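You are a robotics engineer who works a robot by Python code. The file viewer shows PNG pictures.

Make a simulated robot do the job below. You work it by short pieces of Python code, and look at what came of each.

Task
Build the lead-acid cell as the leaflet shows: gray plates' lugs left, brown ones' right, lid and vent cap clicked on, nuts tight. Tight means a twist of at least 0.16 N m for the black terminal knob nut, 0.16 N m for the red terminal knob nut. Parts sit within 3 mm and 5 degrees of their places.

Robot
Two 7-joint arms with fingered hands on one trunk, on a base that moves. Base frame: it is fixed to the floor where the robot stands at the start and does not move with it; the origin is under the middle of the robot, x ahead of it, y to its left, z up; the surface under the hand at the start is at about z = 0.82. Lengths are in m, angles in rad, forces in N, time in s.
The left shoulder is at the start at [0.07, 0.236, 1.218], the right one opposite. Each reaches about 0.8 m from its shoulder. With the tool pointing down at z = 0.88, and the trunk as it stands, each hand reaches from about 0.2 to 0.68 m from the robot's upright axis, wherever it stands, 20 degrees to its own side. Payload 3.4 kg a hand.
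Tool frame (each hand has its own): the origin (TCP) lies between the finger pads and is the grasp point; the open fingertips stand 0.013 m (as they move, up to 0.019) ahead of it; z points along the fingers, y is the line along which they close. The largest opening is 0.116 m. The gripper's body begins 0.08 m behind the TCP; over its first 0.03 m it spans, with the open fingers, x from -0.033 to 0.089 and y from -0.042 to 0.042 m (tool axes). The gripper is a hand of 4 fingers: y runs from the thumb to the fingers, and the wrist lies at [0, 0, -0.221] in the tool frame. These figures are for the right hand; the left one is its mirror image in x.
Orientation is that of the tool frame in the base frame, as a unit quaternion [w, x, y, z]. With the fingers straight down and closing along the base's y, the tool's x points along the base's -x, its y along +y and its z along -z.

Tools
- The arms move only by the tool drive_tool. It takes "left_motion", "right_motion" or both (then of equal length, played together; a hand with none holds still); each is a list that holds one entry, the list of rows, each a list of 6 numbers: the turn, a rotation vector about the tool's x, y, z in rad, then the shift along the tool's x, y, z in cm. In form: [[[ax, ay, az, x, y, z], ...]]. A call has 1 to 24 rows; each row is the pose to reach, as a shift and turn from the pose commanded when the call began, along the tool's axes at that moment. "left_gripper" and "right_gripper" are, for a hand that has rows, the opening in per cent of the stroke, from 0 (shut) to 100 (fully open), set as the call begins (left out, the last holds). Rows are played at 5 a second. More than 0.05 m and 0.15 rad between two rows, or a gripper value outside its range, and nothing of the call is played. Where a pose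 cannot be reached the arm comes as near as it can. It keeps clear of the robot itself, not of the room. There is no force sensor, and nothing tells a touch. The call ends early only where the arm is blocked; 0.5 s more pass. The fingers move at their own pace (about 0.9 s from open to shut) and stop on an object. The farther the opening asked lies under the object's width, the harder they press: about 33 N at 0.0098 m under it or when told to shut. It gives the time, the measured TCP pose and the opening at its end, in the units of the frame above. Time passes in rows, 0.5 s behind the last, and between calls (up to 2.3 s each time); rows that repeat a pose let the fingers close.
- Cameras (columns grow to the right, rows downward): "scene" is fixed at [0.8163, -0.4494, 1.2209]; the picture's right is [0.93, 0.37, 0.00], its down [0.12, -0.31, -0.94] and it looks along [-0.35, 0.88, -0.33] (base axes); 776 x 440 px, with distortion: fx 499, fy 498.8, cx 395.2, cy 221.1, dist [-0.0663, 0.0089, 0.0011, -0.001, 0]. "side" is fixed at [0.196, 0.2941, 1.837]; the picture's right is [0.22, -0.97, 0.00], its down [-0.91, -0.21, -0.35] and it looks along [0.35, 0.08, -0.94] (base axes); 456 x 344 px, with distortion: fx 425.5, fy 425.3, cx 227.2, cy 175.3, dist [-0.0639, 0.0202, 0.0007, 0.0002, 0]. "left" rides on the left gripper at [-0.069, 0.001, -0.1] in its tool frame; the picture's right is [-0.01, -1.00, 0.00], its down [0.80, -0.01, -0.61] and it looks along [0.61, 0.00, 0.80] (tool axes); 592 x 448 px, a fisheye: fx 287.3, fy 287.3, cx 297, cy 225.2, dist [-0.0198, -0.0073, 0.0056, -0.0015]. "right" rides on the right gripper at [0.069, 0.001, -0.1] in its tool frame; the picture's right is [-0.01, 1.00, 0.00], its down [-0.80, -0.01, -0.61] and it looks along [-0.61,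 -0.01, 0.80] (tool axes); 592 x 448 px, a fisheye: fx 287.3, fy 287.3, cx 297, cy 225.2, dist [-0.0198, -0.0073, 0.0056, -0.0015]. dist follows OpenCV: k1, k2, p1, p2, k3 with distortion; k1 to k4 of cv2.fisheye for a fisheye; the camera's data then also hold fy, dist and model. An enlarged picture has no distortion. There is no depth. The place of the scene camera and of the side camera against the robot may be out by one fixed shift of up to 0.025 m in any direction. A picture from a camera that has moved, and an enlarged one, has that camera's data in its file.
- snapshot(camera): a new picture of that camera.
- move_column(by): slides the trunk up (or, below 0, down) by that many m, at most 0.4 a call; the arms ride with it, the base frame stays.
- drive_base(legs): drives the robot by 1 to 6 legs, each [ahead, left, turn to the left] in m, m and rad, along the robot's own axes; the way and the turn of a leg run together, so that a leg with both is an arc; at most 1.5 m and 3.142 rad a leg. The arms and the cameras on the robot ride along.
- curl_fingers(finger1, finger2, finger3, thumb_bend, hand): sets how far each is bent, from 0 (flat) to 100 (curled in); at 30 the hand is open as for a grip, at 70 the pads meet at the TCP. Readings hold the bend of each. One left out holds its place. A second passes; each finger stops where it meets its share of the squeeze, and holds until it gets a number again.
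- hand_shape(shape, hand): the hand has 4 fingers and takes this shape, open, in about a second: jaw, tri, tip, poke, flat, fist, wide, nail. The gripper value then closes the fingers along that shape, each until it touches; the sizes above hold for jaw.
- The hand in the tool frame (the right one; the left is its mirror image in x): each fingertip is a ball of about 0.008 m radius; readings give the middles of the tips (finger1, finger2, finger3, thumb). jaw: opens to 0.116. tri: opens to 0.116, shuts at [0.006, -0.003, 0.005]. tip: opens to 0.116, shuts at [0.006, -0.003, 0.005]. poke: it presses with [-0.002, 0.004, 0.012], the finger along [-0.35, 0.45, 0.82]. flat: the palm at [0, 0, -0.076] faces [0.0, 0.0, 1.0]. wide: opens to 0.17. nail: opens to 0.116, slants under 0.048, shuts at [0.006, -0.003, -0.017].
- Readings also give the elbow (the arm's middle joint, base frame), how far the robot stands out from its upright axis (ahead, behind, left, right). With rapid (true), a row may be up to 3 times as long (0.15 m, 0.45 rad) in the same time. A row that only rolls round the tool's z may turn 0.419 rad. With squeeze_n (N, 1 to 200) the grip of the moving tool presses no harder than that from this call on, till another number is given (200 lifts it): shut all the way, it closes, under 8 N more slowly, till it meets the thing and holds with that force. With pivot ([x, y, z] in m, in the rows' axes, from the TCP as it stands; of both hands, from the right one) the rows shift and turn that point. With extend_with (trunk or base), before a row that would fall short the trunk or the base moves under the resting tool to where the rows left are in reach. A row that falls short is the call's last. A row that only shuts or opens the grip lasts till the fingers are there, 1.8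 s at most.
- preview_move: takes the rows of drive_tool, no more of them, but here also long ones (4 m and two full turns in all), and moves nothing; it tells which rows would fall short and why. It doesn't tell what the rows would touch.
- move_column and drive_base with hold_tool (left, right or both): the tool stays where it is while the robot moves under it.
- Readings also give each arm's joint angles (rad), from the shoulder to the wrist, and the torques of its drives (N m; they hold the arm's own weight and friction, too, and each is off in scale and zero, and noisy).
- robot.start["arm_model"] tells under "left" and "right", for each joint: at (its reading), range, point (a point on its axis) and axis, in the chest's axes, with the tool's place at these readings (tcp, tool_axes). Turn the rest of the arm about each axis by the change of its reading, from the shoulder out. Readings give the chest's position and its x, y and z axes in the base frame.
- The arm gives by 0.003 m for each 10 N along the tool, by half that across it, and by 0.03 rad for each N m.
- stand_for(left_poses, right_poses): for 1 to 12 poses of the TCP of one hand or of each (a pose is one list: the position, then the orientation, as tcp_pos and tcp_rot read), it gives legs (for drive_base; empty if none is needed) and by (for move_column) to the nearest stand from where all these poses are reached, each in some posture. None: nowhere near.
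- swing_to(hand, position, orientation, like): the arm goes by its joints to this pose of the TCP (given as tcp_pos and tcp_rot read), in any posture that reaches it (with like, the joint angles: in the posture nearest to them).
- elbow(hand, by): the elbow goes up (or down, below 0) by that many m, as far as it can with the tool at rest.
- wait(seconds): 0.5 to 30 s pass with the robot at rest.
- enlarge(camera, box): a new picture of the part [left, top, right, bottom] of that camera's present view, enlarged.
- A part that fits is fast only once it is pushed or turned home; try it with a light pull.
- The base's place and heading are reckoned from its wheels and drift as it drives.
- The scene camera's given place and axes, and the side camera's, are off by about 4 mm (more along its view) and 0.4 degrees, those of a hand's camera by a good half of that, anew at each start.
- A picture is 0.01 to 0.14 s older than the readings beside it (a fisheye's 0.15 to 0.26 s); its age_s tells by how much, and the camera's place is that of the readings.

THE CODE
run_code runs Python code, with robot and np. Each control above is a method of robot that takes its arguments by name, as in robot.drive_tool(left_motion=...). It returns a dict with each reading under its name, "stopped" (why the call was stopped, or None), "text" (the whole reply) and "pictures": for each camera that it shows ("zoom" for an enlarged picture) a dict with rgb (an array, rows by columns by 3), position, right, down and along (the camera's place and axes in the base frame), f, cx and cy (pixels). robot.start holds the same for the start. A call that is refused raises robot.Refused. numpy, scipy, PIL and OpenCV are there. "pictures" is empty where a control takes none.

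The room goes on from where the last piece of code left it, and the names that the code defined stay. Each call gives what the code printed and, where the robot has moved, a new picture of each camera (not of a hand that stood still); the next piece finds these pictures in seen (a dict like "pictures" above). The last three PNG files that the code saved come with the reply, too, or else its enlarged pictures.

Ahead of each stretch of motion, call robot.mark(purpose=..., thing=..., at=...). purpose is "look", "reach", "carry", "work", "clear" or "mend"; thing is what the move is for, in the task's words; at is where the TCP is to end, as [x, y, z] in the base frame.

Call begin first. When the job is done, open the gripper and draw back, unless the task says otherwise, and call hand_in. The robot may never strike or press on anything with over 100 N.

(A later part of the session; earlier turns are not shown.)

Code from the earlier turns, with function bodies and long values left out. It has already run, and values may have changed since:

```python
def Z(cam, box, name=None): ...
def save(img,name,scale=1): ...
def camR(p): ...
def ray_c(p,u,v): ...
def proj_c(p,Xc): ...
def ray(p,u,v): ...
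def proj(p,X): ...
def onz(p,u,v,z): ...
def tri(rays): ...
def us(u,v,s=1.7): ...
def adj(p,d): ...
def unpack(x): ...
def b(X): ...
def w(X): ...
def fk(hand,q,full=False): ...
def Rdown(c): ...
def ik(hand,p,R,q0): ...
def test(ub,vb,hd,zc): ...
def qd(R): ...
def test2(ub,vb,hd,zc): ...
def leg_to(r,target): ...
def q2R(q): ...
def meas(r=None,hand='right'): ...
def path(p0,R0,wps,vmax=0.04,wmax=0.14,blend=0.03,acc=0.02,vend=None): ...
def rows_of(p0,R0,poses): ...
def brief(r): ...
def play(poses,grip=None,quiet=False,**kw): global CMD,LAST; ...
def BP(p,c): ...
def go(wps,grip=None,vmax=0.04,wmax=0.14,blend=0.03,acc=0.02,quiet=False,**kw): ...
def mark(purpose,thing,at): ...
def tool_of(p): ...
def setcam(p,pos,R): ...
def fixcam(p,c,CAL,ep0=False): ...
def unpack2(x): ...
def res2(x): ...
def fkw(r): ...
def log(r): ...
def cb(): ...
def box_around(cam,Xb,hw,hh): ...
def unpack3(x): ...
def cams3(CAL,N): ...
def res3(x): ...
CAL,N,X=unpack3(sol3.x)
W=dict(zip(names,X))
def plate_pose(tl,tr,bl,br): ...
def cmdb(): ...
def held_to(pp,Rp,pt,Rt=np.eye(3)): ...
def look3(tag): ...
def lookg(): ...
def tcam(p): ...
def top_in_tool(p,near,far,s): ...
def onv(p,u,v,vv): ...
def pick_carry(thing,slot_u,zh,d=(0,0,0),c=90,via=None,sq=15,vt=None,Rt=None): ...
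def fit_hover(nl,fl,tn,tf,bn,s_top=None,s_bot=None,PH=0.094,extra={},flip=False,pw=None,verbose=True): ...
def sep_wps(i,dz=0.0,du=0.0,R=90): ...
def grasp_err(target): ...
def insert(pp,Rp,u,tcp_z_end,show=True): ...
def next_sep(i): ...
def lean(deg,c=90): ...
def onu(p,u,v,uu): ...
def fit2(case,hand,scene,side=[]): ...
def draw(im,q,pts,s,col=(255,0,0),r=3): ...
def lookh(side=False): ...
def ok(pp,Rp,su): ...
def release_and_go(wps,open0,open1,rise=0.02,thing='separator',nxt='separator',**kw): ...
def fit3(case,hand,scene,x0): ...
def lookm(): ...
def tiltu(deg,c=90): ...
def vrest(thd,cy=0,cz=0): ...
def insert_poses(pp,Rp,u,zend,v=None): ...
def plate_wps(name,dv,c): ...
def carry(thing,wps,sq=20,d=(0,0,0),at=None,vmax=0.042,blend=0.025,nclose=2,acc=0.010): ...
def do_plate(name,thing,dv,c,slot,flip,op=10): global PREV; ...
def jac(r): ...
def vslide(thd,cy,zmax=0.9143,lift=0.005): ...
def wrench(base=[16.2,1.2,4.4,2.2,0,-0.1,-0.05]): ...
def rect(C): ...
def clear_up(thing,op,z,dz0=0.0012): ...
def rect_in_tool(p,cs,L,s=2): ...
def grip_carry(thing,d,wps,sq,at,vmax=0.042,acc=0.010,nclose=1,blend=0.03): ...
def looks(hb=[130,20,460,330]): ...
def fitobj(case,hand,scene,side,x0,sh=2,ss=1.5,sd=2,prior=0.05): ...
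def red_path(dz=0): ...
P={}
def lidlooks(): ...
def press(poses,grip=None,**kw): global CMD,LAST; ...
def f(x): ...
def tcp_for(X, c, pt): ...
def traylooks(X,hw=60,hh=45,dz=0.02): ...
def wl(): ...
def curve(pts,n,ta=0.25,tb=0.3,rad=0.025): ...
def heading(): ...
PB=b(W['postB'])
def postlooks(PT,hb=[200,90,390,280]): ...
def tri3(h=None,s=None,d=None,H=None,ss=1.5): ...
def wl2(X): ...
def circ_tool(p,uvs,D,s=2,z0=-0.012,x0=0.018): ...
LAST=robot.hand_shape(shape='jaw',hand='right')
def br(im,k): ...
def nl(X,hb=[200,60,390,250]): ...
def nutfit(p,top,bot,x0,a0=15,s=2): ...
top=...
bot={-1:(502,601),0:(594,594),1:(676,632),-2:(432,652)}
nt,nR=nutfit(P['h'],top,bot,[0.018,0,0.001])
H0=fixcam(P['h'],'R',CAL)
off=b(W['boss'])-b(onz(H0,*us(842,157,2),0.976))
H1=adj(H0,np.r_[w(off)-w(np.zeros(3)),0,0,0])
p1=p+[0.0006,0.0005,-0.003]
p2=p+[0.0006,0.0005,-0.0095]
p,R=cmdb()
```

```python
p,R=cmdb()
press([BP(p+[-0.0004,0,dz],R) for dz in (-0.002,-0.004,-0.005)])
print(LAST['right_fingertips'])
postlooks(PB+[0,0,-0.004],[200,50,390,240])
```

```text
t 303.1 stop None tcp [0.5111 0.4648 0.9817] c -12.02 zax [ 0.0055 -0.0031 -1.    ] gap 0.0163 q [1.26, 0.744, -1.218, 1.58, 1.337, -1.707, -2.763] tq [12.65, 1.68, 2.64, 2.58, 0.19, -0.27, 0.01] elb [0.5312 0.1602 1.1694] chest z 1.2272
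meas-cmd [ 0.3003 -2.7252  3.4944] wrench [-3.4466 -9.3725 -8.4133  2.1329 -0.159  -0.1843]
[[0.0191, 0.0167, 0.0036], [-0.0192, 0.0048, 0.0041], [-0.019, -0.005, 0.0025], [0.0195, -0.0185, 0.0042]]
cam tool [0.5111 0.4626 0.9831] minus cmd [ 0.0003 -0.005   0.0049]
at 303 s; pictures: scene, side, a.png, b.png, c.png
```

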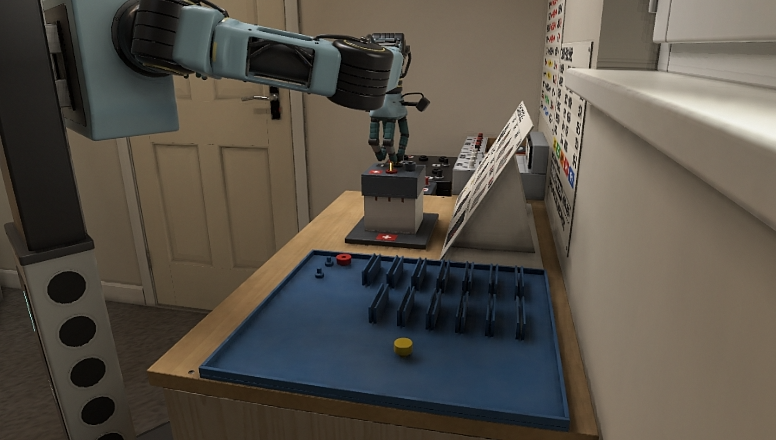

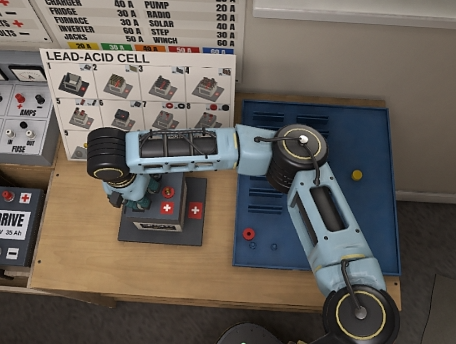

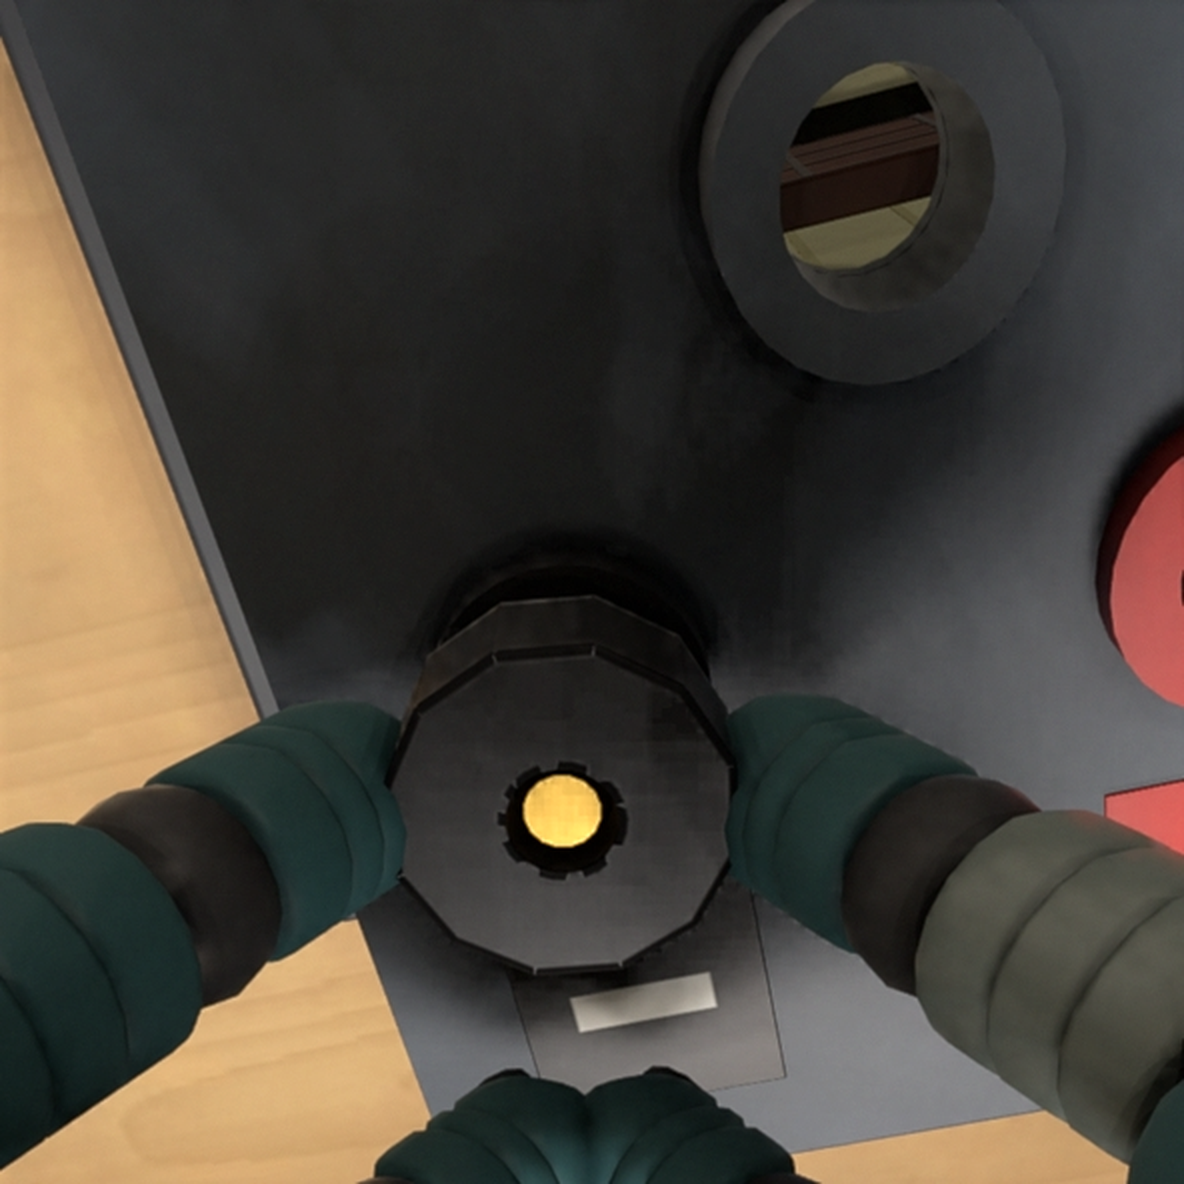

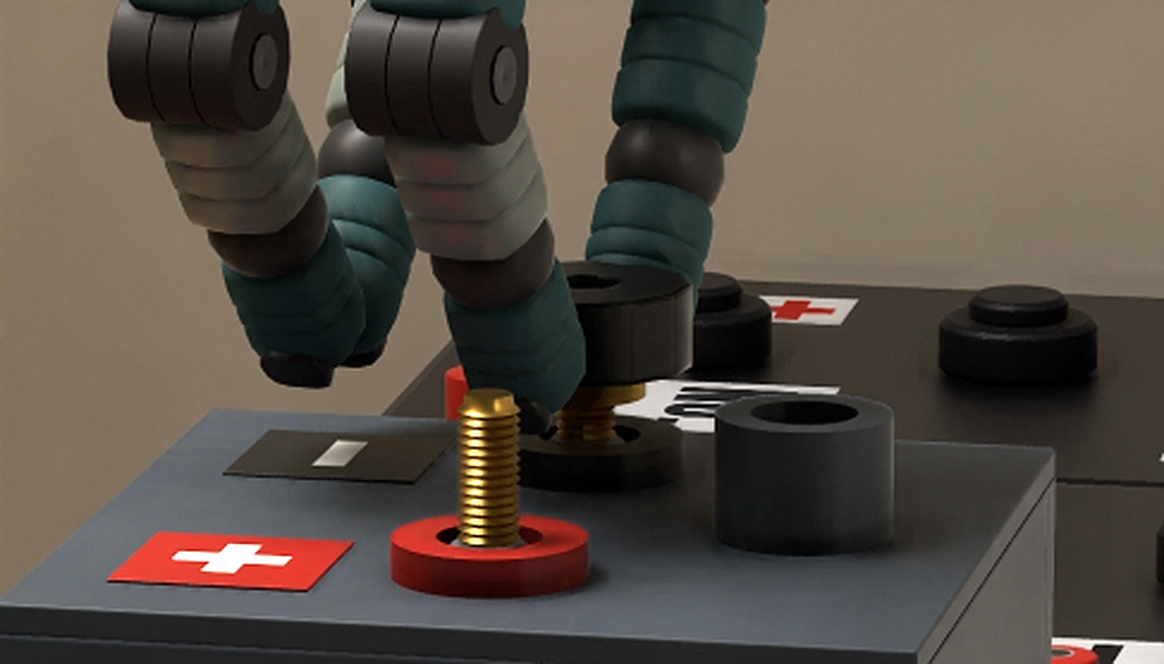

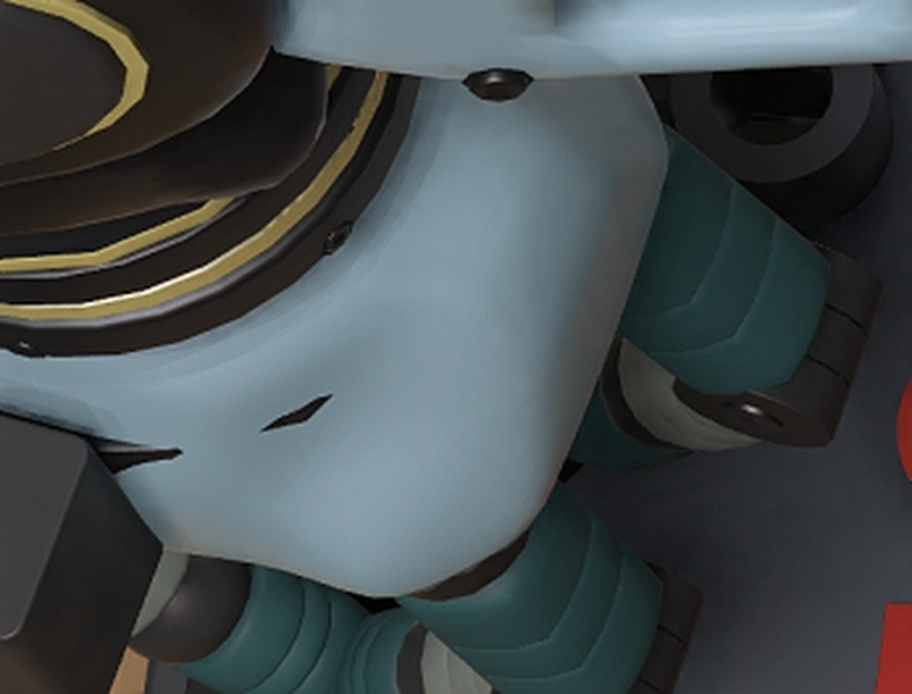

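```python
p,R=cmdb(); AX=p+R@nt; print(AX,heading())
def ramp(total,step,a=2):
    n=int(np.ceil(abs(total)/step+a-1e-9)); v=np.minimum(1,np.minimum((np.arange(n)+1)/(a+1),(n-np.arange(n))/(a+1))); return np.cumsum(v)/v.sum()
c0=heading(); fr=ramp(np.radians(c0-203),0.148,1)
zs=AX[2]+0.0016*np.minimum(1,fr*5)-0.0008*fr
ps=[BP(tcp_for([AX[0],AX[1],z],c0+(203-c0)*f_,nt),c0+(203-c0)*f_) for f_,z in zip(fr,zs)]
print(len(ps))
mark('work','black terminal knob nut',b(ps[-1][0]))
press(ps); print(LAST['right_fingertips'])
postlooks(PB+[0,0,-0.004],[200,50,390,240])
```

```text
[0.5302 0.4648 0.9801] 348.0
19
t 307.4 stop None tcp [0.5474 0.4709 0.9825] c -156.87 zax [-0.0079 -0.001  -1.    ] gap 0.0163 q [1.182, 0.693, -1.058, 1.431, 1.241, -1.77, -0.382] tq [13.58, 1.57, 2.42, 2.74, 0.1, -0.37, 0.01] elb [0.527  0.1662 1.1506] chest z 1.2252
meas-cmd [-0.356  -2.8211  3.4944] wrench [ -5.5856 -10.3698  -6.7771   2.0759  -1.035   -0.1498]
[[0.0191, 0.0167, 0.0036], [-0.0192, 0.0048, 0.0041], [-0.019, -0.005, 0.0025], [0.018, -0.0191, 0.0038]]
cam tool [0.5451 0.4692 0.9822] minus cmd [-0.0026 -0.0045  0.0032]
at 307 s; pictures: scene, right, side, a.png, b.png, c.png
```

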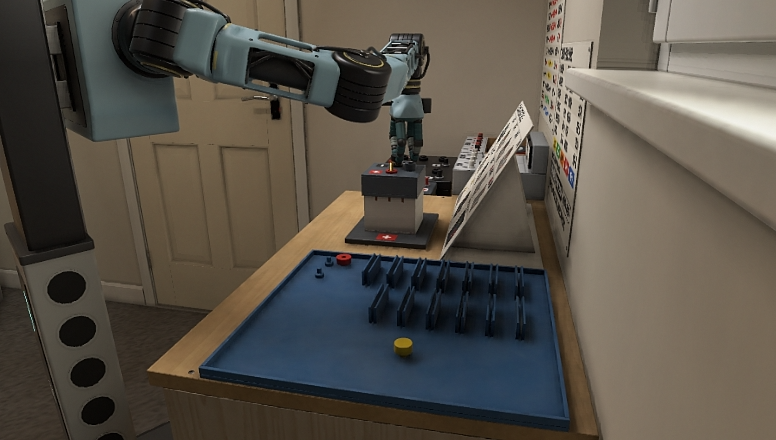

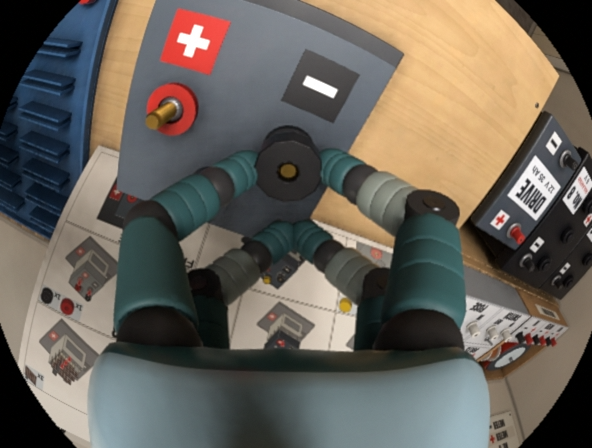

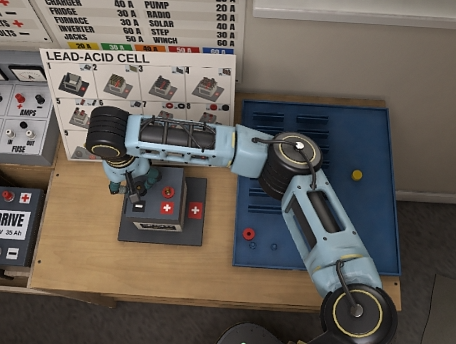

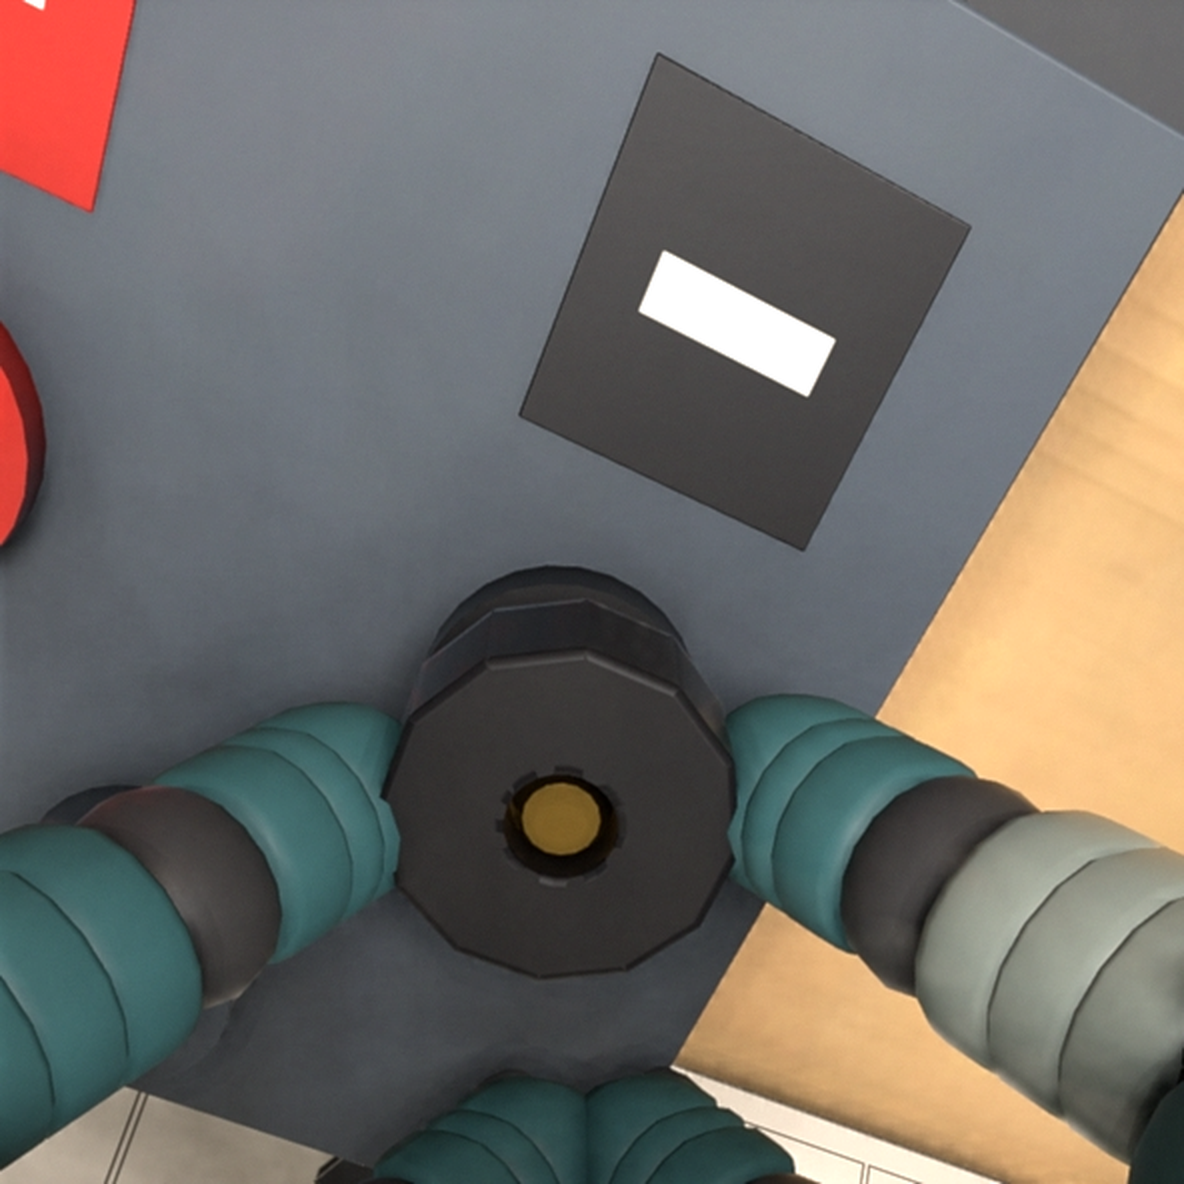

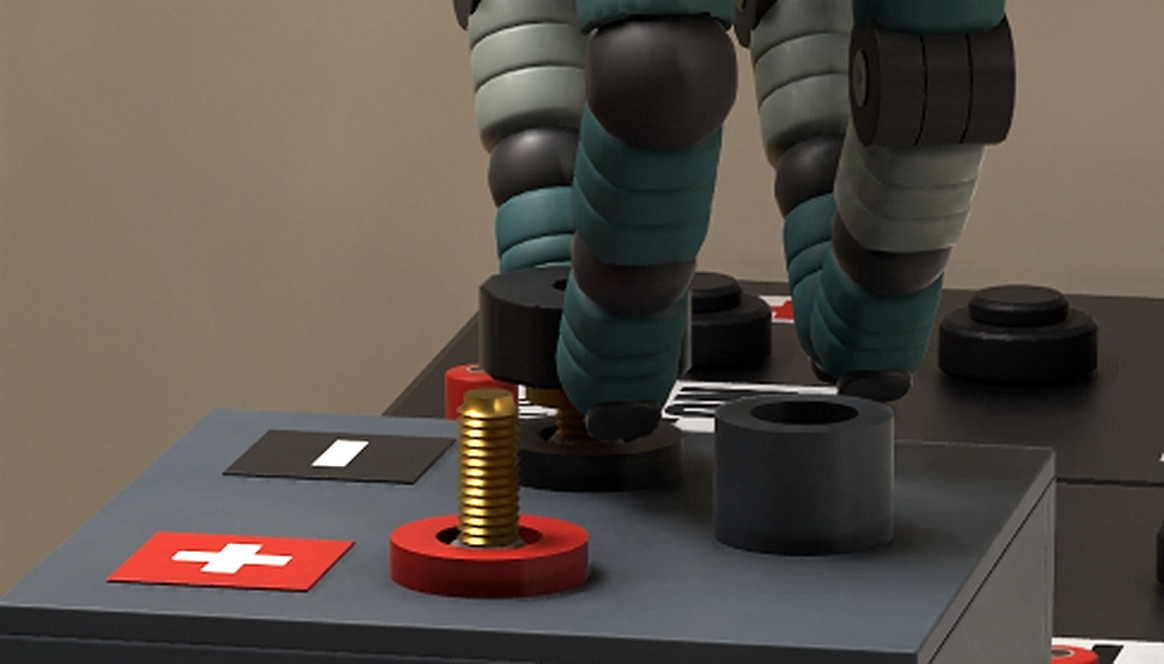

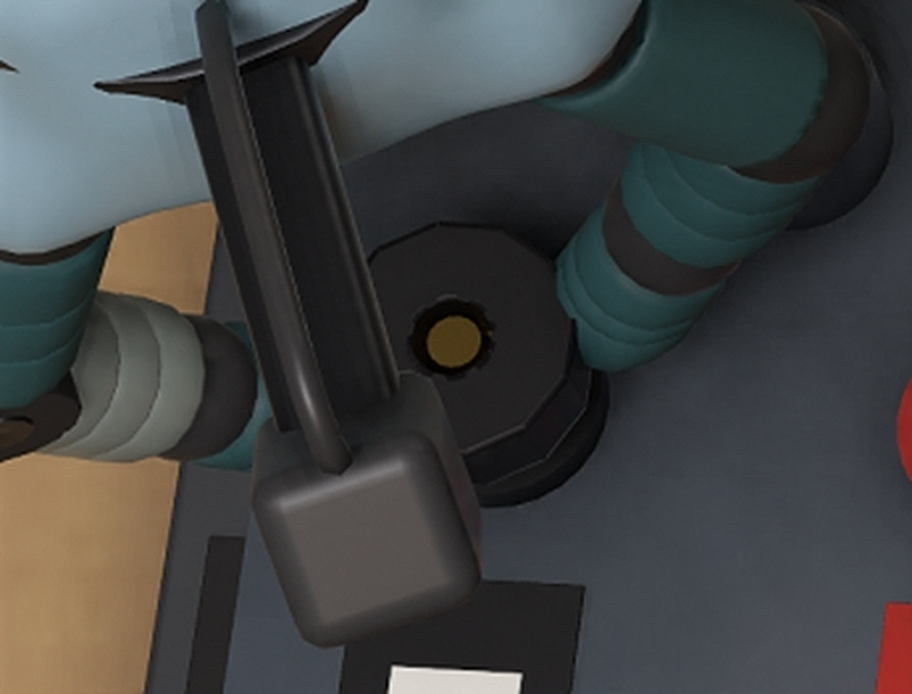

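```python
def rolls(p,c0,c1,step=0.40,a=1):
    fr=ramp(np.radians(c1-c0),step,a); return [BP(p,c0+(c1-c0)*f_) for f_ in fr]
p,R=cmdb(); c0=heading(); AXc=np.array([0.5302,0.4646])
ZG=0.9845   # TCP height for the hold: ball centres about 4.5 mm under the nut's top
mark('reach','black terminal knob nut',[AXc[0],AXc[1],ZG])
up=[BP(p+[0,0,0.0035],R),BP(p+[0,0,0.008],R),BP([p[0]*0.7+AXc[0]*0.3,p[1]*0.7+AXc[1]*0.3,0.9935],c0+4),BP([p[0]*0.2+AXc[0]*0.8,p[1]*0.2+AXc[1]*0.8,0.995],c0+12),BP([AXc[0],AXc[1],0.995],c0+20)]
press(up,grip=27)
top_=[AXc[0],AXc[1],0.995]
press(rolls(top_,c0+20,350)+[BP([AXc[0],AXc[1],0.989],350),BP([AXc[0],AXc[1],ZG],350)],grip=13)
print(LAST['right_fingertips'])
postlooks(PB+[0,0,-0.004],[200,110,390,300])
```

```text
t 309.0 stop None tcp [0.5294 0.4617 0.9966] c -137.03 zax [ 0.0019  0.0006 -1.    ] gap 0.0313 q [1.192, 0.726, -1.063, 1.541, 1.271, -1.801, -0.651] tq [17.13, 0.99, 3.64, 2.93, 0.04, -0.14, -0.12] elb [0.5303 0.1587 1.1589] chest z 1.2252
meas-cmd [-0.7765 -2.8908  1.6   ] wrench [-2.715  -4.0231 -0.8856  0.7141 -0.7971  0.0633]
t 311.2 stop None tcp [0.53   0.4617 0.9851] c -9.96 zax [ 0.  0. -1.] gap 0.015 q [1.281, 0.764, -1.218, 1.538, 1.356, -1.707, -2.854] tq [17.25, 0.53, 4.11, 1.97, -0.06, 0.01, -0.08] elb [0.5369 0.1555 1.1718] chest z 1.2233
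meas-cmd [-0.1682 -2.8901  0.6   ] wrench [ 0.1992  1.915  -0.8079 -0.349  -0.0666 -0.0169]
[[0.0189, 0.0158, 0.0052], [-0.0185, 0.0162, 0.0028], [-0.0189, -0.0144, 0.0057], [0.0179, -0.0163, 0.0048]]
cam tool [0.5312 0.4593 0.9856] minus cmd [ 0.001  -0.0053  0.0011]
at 311 s; pictures: scene, right, side, a.png, b.png, c.png
```

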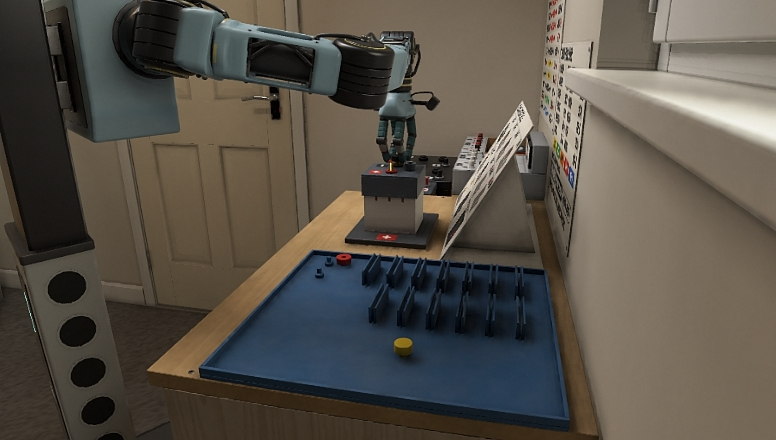

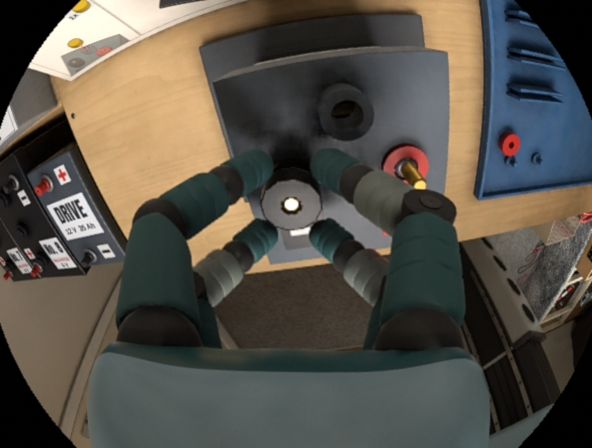

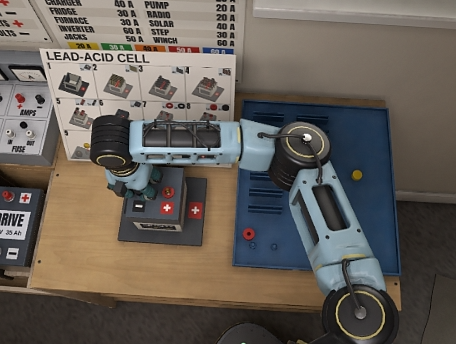

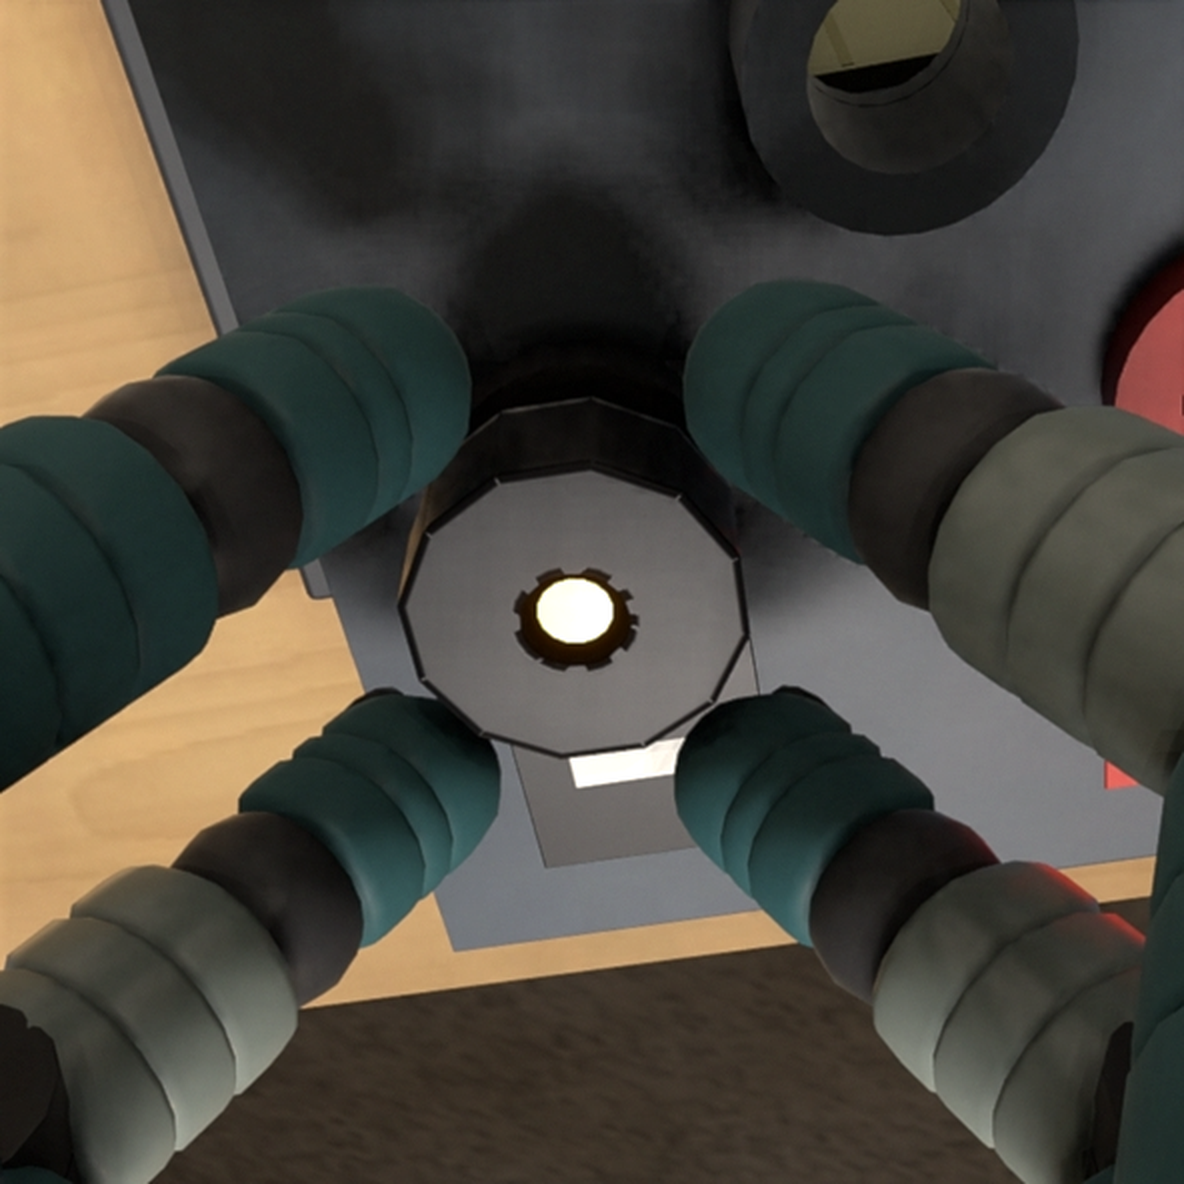

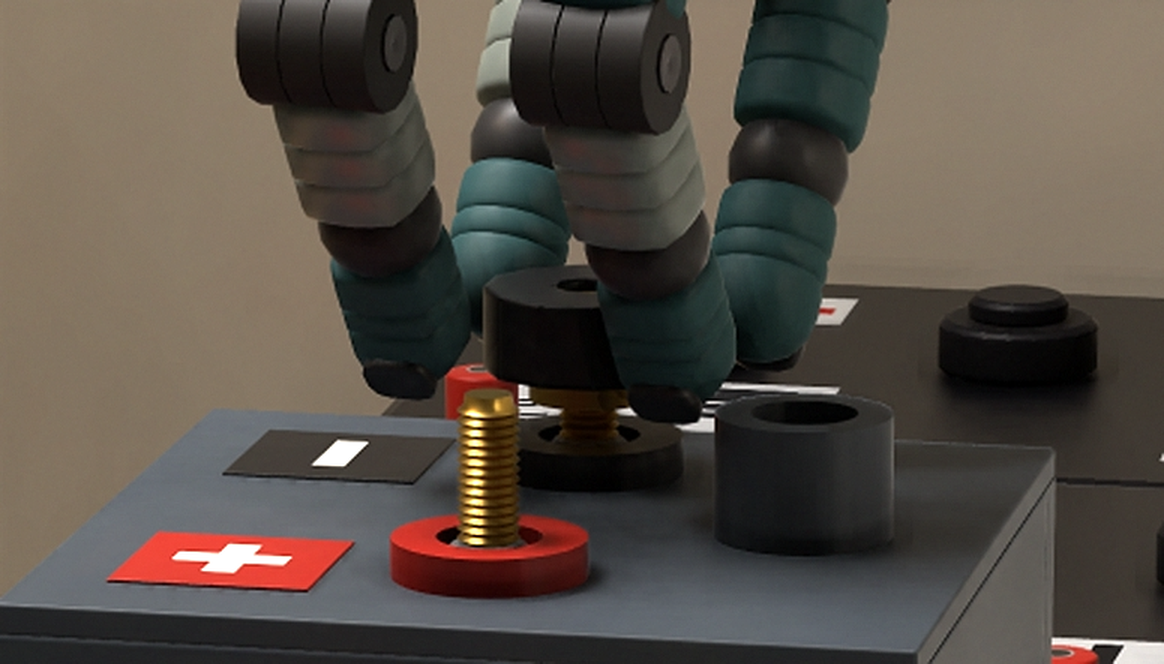

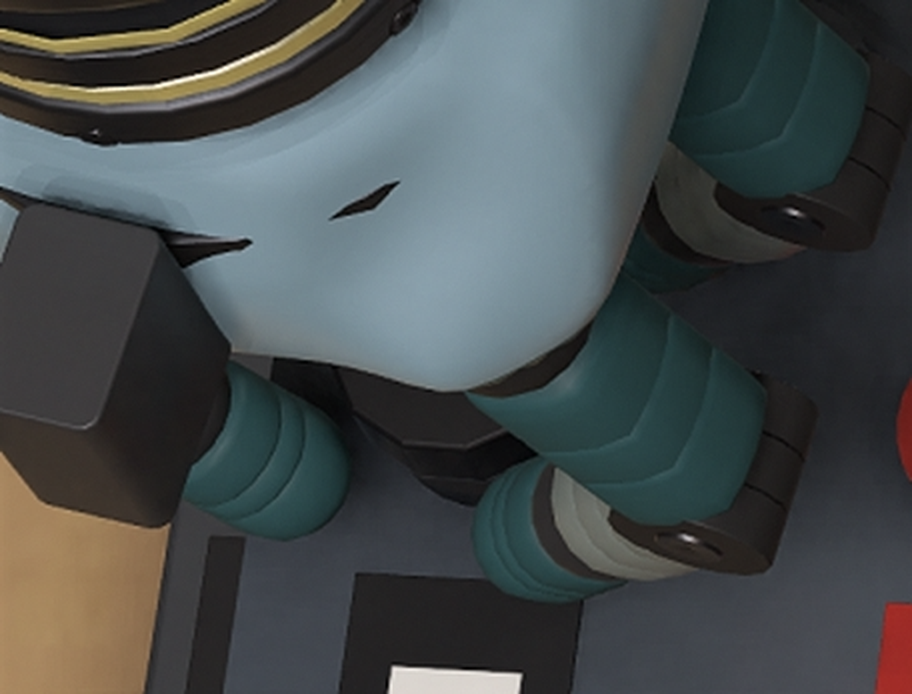

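```python
nt,res=circ_tool(P['h'],[(590,463),(683,490),(740,555),(749,638),(715,705),(648,748),(563,758),(479,735),(420,681),(398,607),(425,530),(495,478)],0.028,z0=0.0,x0=0); print(nt,res)
c=tcam(P['h']); print('hole at z=+0.0005',onz(c,*us(576,619,2),0.0005))
print('balls',[onz(c,*us(*uv,2),0.0047) for uv in [(371,387),(784,380),(417,775),(758,772)]])
```

```text
[ 0.0006 -0.0007  0.0012] [-0.07  0.18 -0.   -0.14  0.04  0.08 -0.1   0.04  0.01  0.01  0.01 -0.07]
hole at z=+0.0005 [ 0.0012 -0.0007  0.0005]
balls [array([ 0.019 , -0.0156,  0.0047]), array([0.0193, 0.0149, 0.0047]), array([-0.0178, -0.015 ,  0.0047]), array([-0.0177,  0.0148,  0.0047])]
at 311 s; pictures: none, as the robot has not moved
```

```python
p,R=cmdb(); p=p+R@np.array([0,-0.0004,0.0013]); AXc=p[:2].copy(); ZG=p[2]
mark('work','black terminal knob nut',p)
BASE=np.array(LAST['right_joint torques'])
press([BP(p,350)]*2+rolls(p,350,25,step=0.33),grip=0,squeeze_n=20); print(LAST['right_fingertips'])
postlooks(PB+[0,0,-0.004],[200,110,390,300])
```

```text
t 316.6 stop None tcp [0.5295 0.4618 0.9827] c 24.94 zax [-0.0045  0.0034 -1.    ] gap 0.0 q [1.066, 0.681, -0.913, 1.541, 1.162, -1.852, 2.768] tq [19.93, 2.0, 5.27, 4.28, 0.22, -0.52, 0.02] elb [0.5203 0.164  1.1335] chest z 1.225
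meas-cmd [-0.731  -3.2024 -0.5   ] wrench [ -5.0863 -12.376    7.0978   1.9703  -1.2273  -0.0101]
[[0.0186, 0.0013, 0.0016], [-0.0187, 0.0066, 0.004], [-0.0187, -0.0005, 0.0012], [0.0191, -0.0043, 0.0032]]
cam tool [0.5312 0.4617 0.982 ] minus cmd [ 0.0009 -0.0033 -0.0012]
at 317 s; pictures: scene, right, side, a.png, b.png, c.png
```

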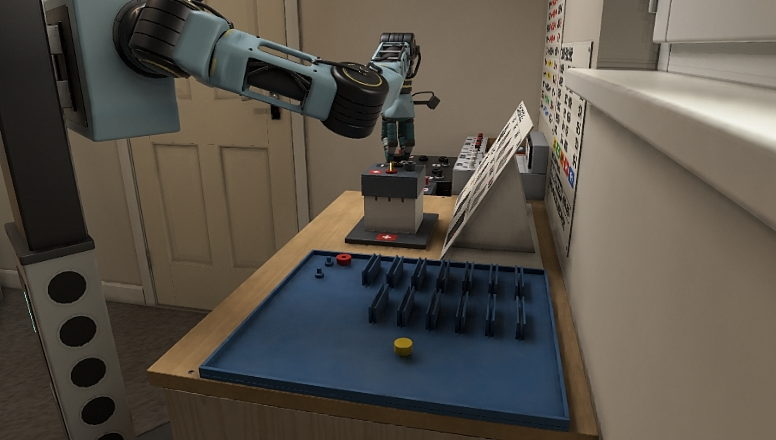

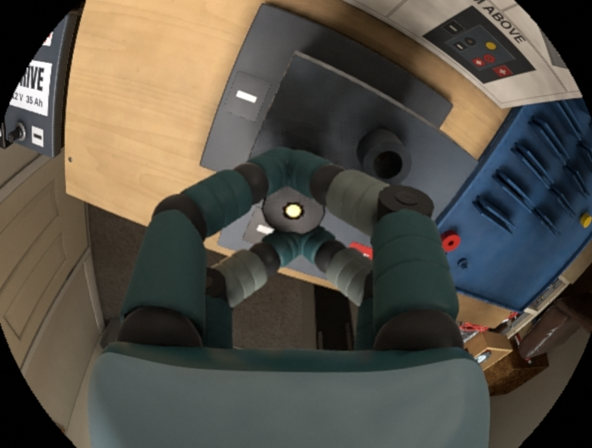

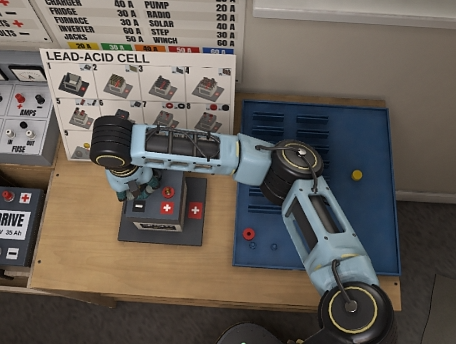

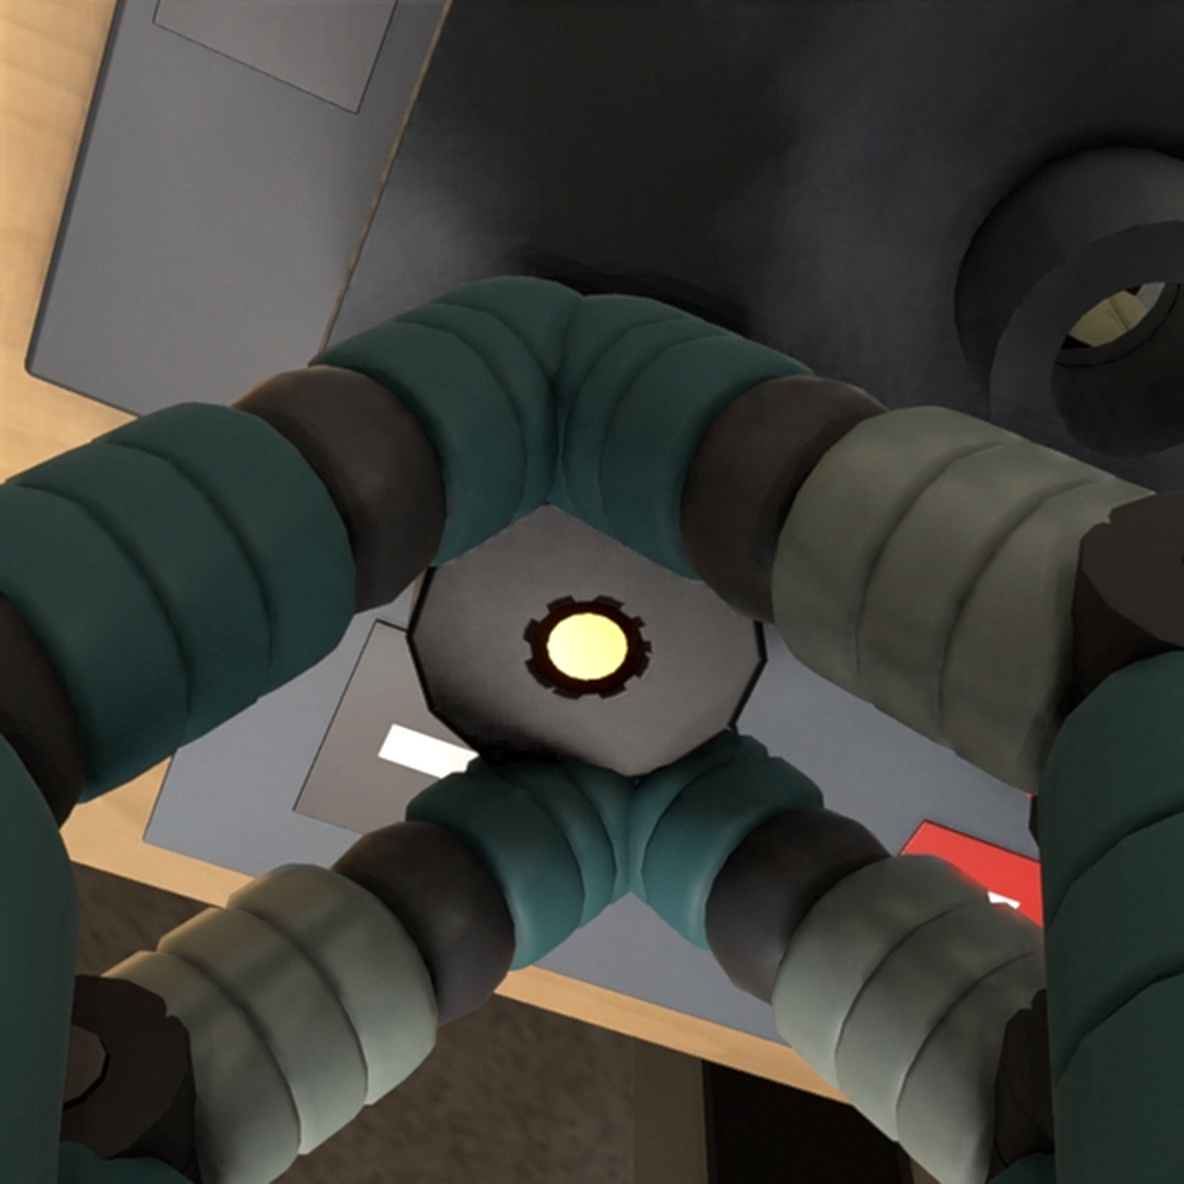

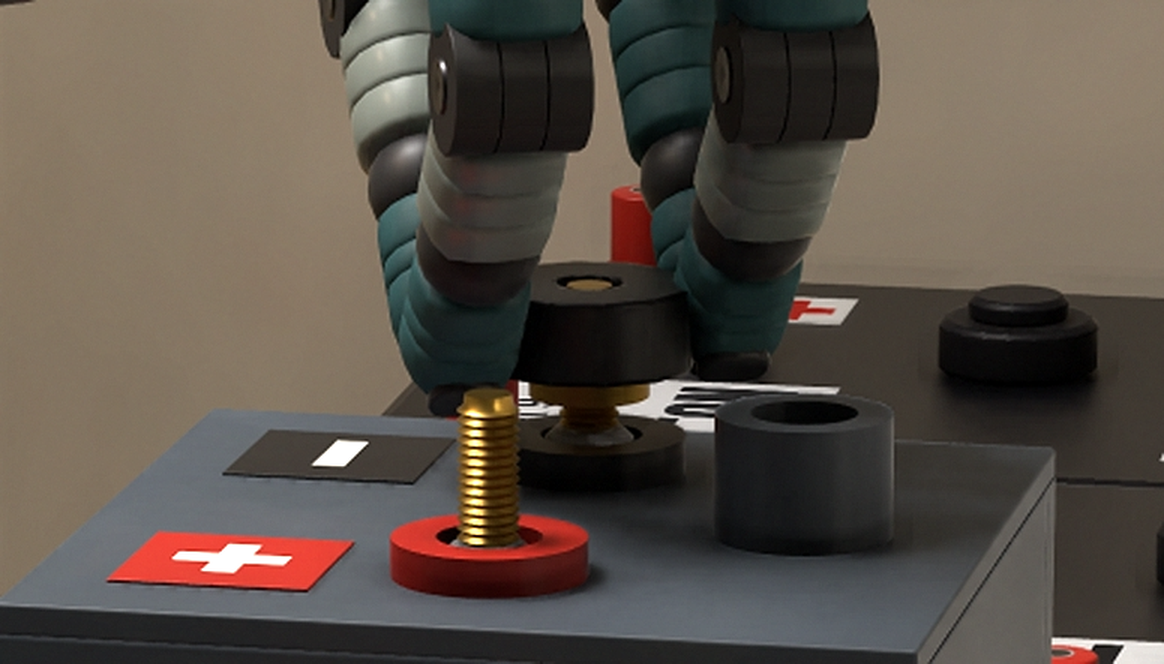

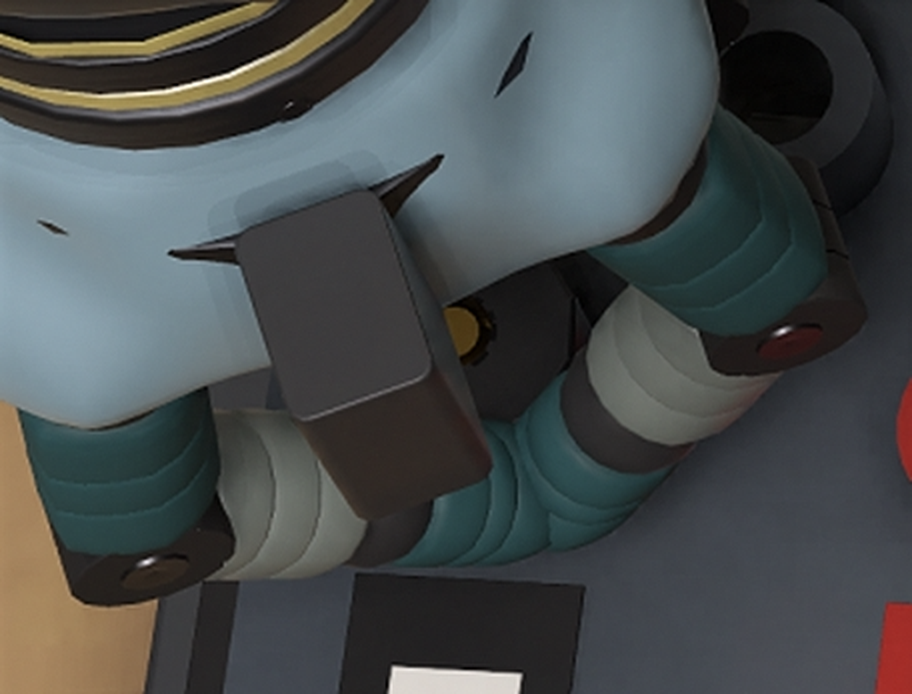

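```python
p,R=cmdb()
mark('mend','black terminal knob nut',p+[0,0,-0.0055])
press([BP(p+[0,0,dz],R) for dz in (-0.003,-0.0055)]); print(LAST['right_fingertips'])
def sl(PT=None,name='b.png'):
    PT=PB if PT is None else PT
    P['hs']=Z('scene',box_around('scene',np.array(PT)+[0,0,-0.006],32,20)); save(br(P['hs']['rgb'],1.5),name,1.5)
sl()
```

```text
t 317.4 stop None tcp [0.5288 0.4621 0.9816] c 25.05 zax [-0.0025  0.0037 -1.    ] gap 0.0 q [1.061, 0.679, -0.915, 1.538, 1.157, -1.845, 2.766] tq [15.17, 2.02, 3.57, 2.91, 0.0, -0.36, -0.07] elb [0.5219 0.1639 1.1324] chest z 1.2246
meas-cmd [-1.4876 -2.8746  3.9   ] wrench [ -4.3731 -13.0702  -2.9415   2.5981  -0.7928  -0.0623]
[[0.0186, 0.0013, 0.0016], [-0.0187, 0.0066, 0.004], [-0.0187, -0.0005, 0.0012], [0.0191, -0.0043, 0.0032]]
at 317 s; pictures: scene, side, b.png
```

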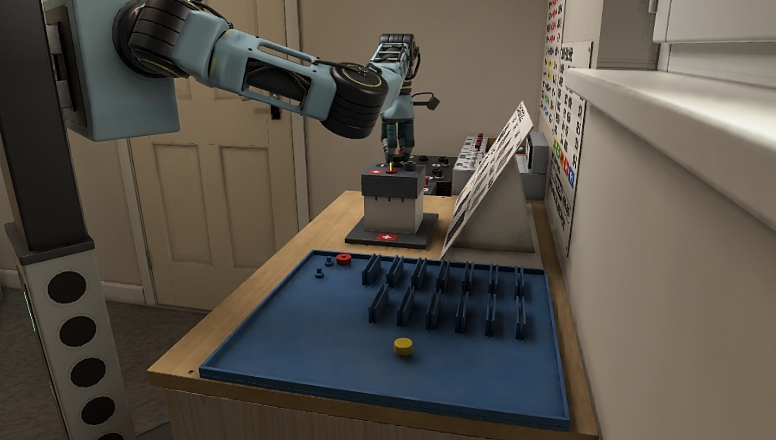

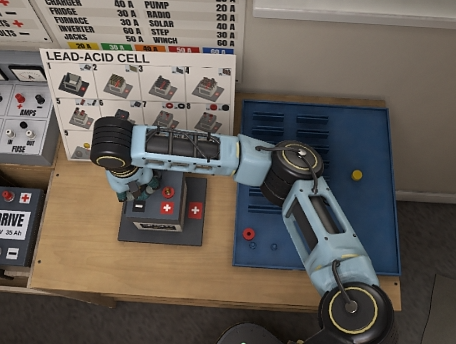

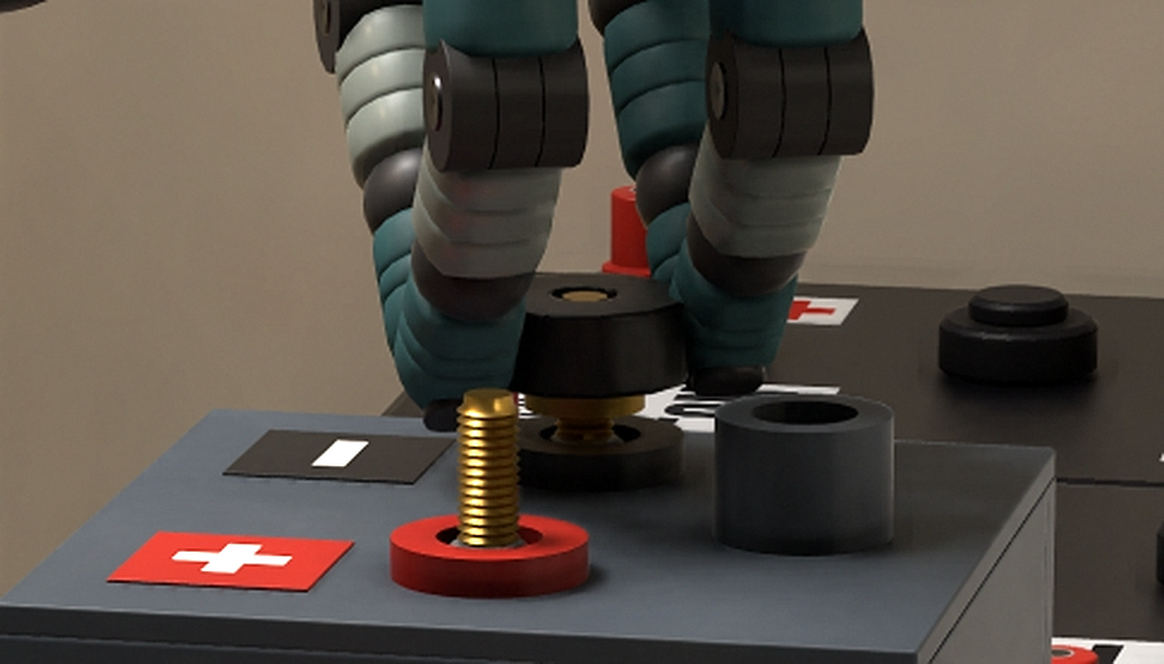

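```python
def windback(thing,ax,zg,cs=350,op=13):
    p,R=cmdb(); c0=heading(); zt=zg+0.0065
    mark('reach',thing,[ax[0],ax[1],zg])
    rows=[BP([ax[0],ax[1],max(p[2]+0.003,zg)],c0),BP([ax[0],ax[1],zt],c0)]+rolls([ax[0],ax[1],zt],c0,cs,step=0.40)+[BP([ax[0],ax[1],zg+0.002],cs),BP([ax[0],ax[1],zg],cs)]
    press(rows,grip=op)
def stroke(thing,ax,zg,ce=25,sq=10,pre=0.0028,step=0.34):
    c0=heading(); mark('work',thing,[ax[0],ax[1],zg-pre])
    fr=ramp(np.radians(ce-c0),step,1); dz=0.00135*abs(ce-c0)/360
    head=[BP([ax[0],ax[1],zg-pre*k],c0) for k in (0.4,1)]
    try: press(head+[BP([ax[0],ax[1],zg-pre-dz*f_],c0+(ce-c0)*f_) for f_ in fr],grip=0,squeeze_n=sq)
    except robot.Refused as e:
        print('refused',str(e)[:150]); z=zg-pre-dz*0.7
        press([BP([ax[0],ax[1],zg+(z-zg)*k],c0) for k in (0.4,1)]+rolls([ax[0],ax[1],z],c0,ce,step=step),grip=0,squeeze_n=sq)
    print(LAST['right_fingertips'])
NB='black terminal knob nut'
windback(NB,AXc,0.9822)
h0=Z('right',[230,140,360,270])
stroke(NB,AXc,0.9822)
h1=Z('right',[230,140,360,270])
save(br(np.hstack([h0['rgb'],h1['rgb']]),1.4),'a.png',1.1); sl()
```

```text
t 322.5 stop None tcp [0.5312 0.4631 0.9826] c -10.08 zax [ 0.0013 -0.0043 -1.    ] gap 0.014 q [1.333, 0.771, -1.295, 1.531, 1.395, -1.672, -2.848] tq [16.96, 0.42, 4.28, 1.74, -0.12, 0.0, -0.09] elb [0.5388 0.1568 1.1807] chest z 1.2229
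meas-cmd [ 0.9113 -1.8523  0.4   ] wrench [ 0.6443  1.228  -0.4265 -0.1906  0.2103 -0.0078]
t 327.1 stop None tcp [0.5306 0.4624 0.9784] c 25.16 zax [-0.0005  0.004  -1.    ] gap 0.0 q [1.044, 0.665, -0.888, 1.531, 1.131, -1.859, 2.754] tq [19.08, 1.45, 3.9, 3.74, 0.05, 0.0, -0.02] elb [0.5206 0.1645 1.1251] chest z 1.2247
meas-cmd [ 0.2875 -2.56    0.2188] wrench [-3.8749 -7.6561  3.4489  1.3134 -1.379   0.1247]
[[0.0194, 0.0062, 0.0053], [-0.0186, 0.0063, 0.0051], [-0.0186, -0.0042, 0.0055], [0.0193, -0.0046, 0.0058]]
at 327 s; pictures: scene, side, a.png, b.png
```

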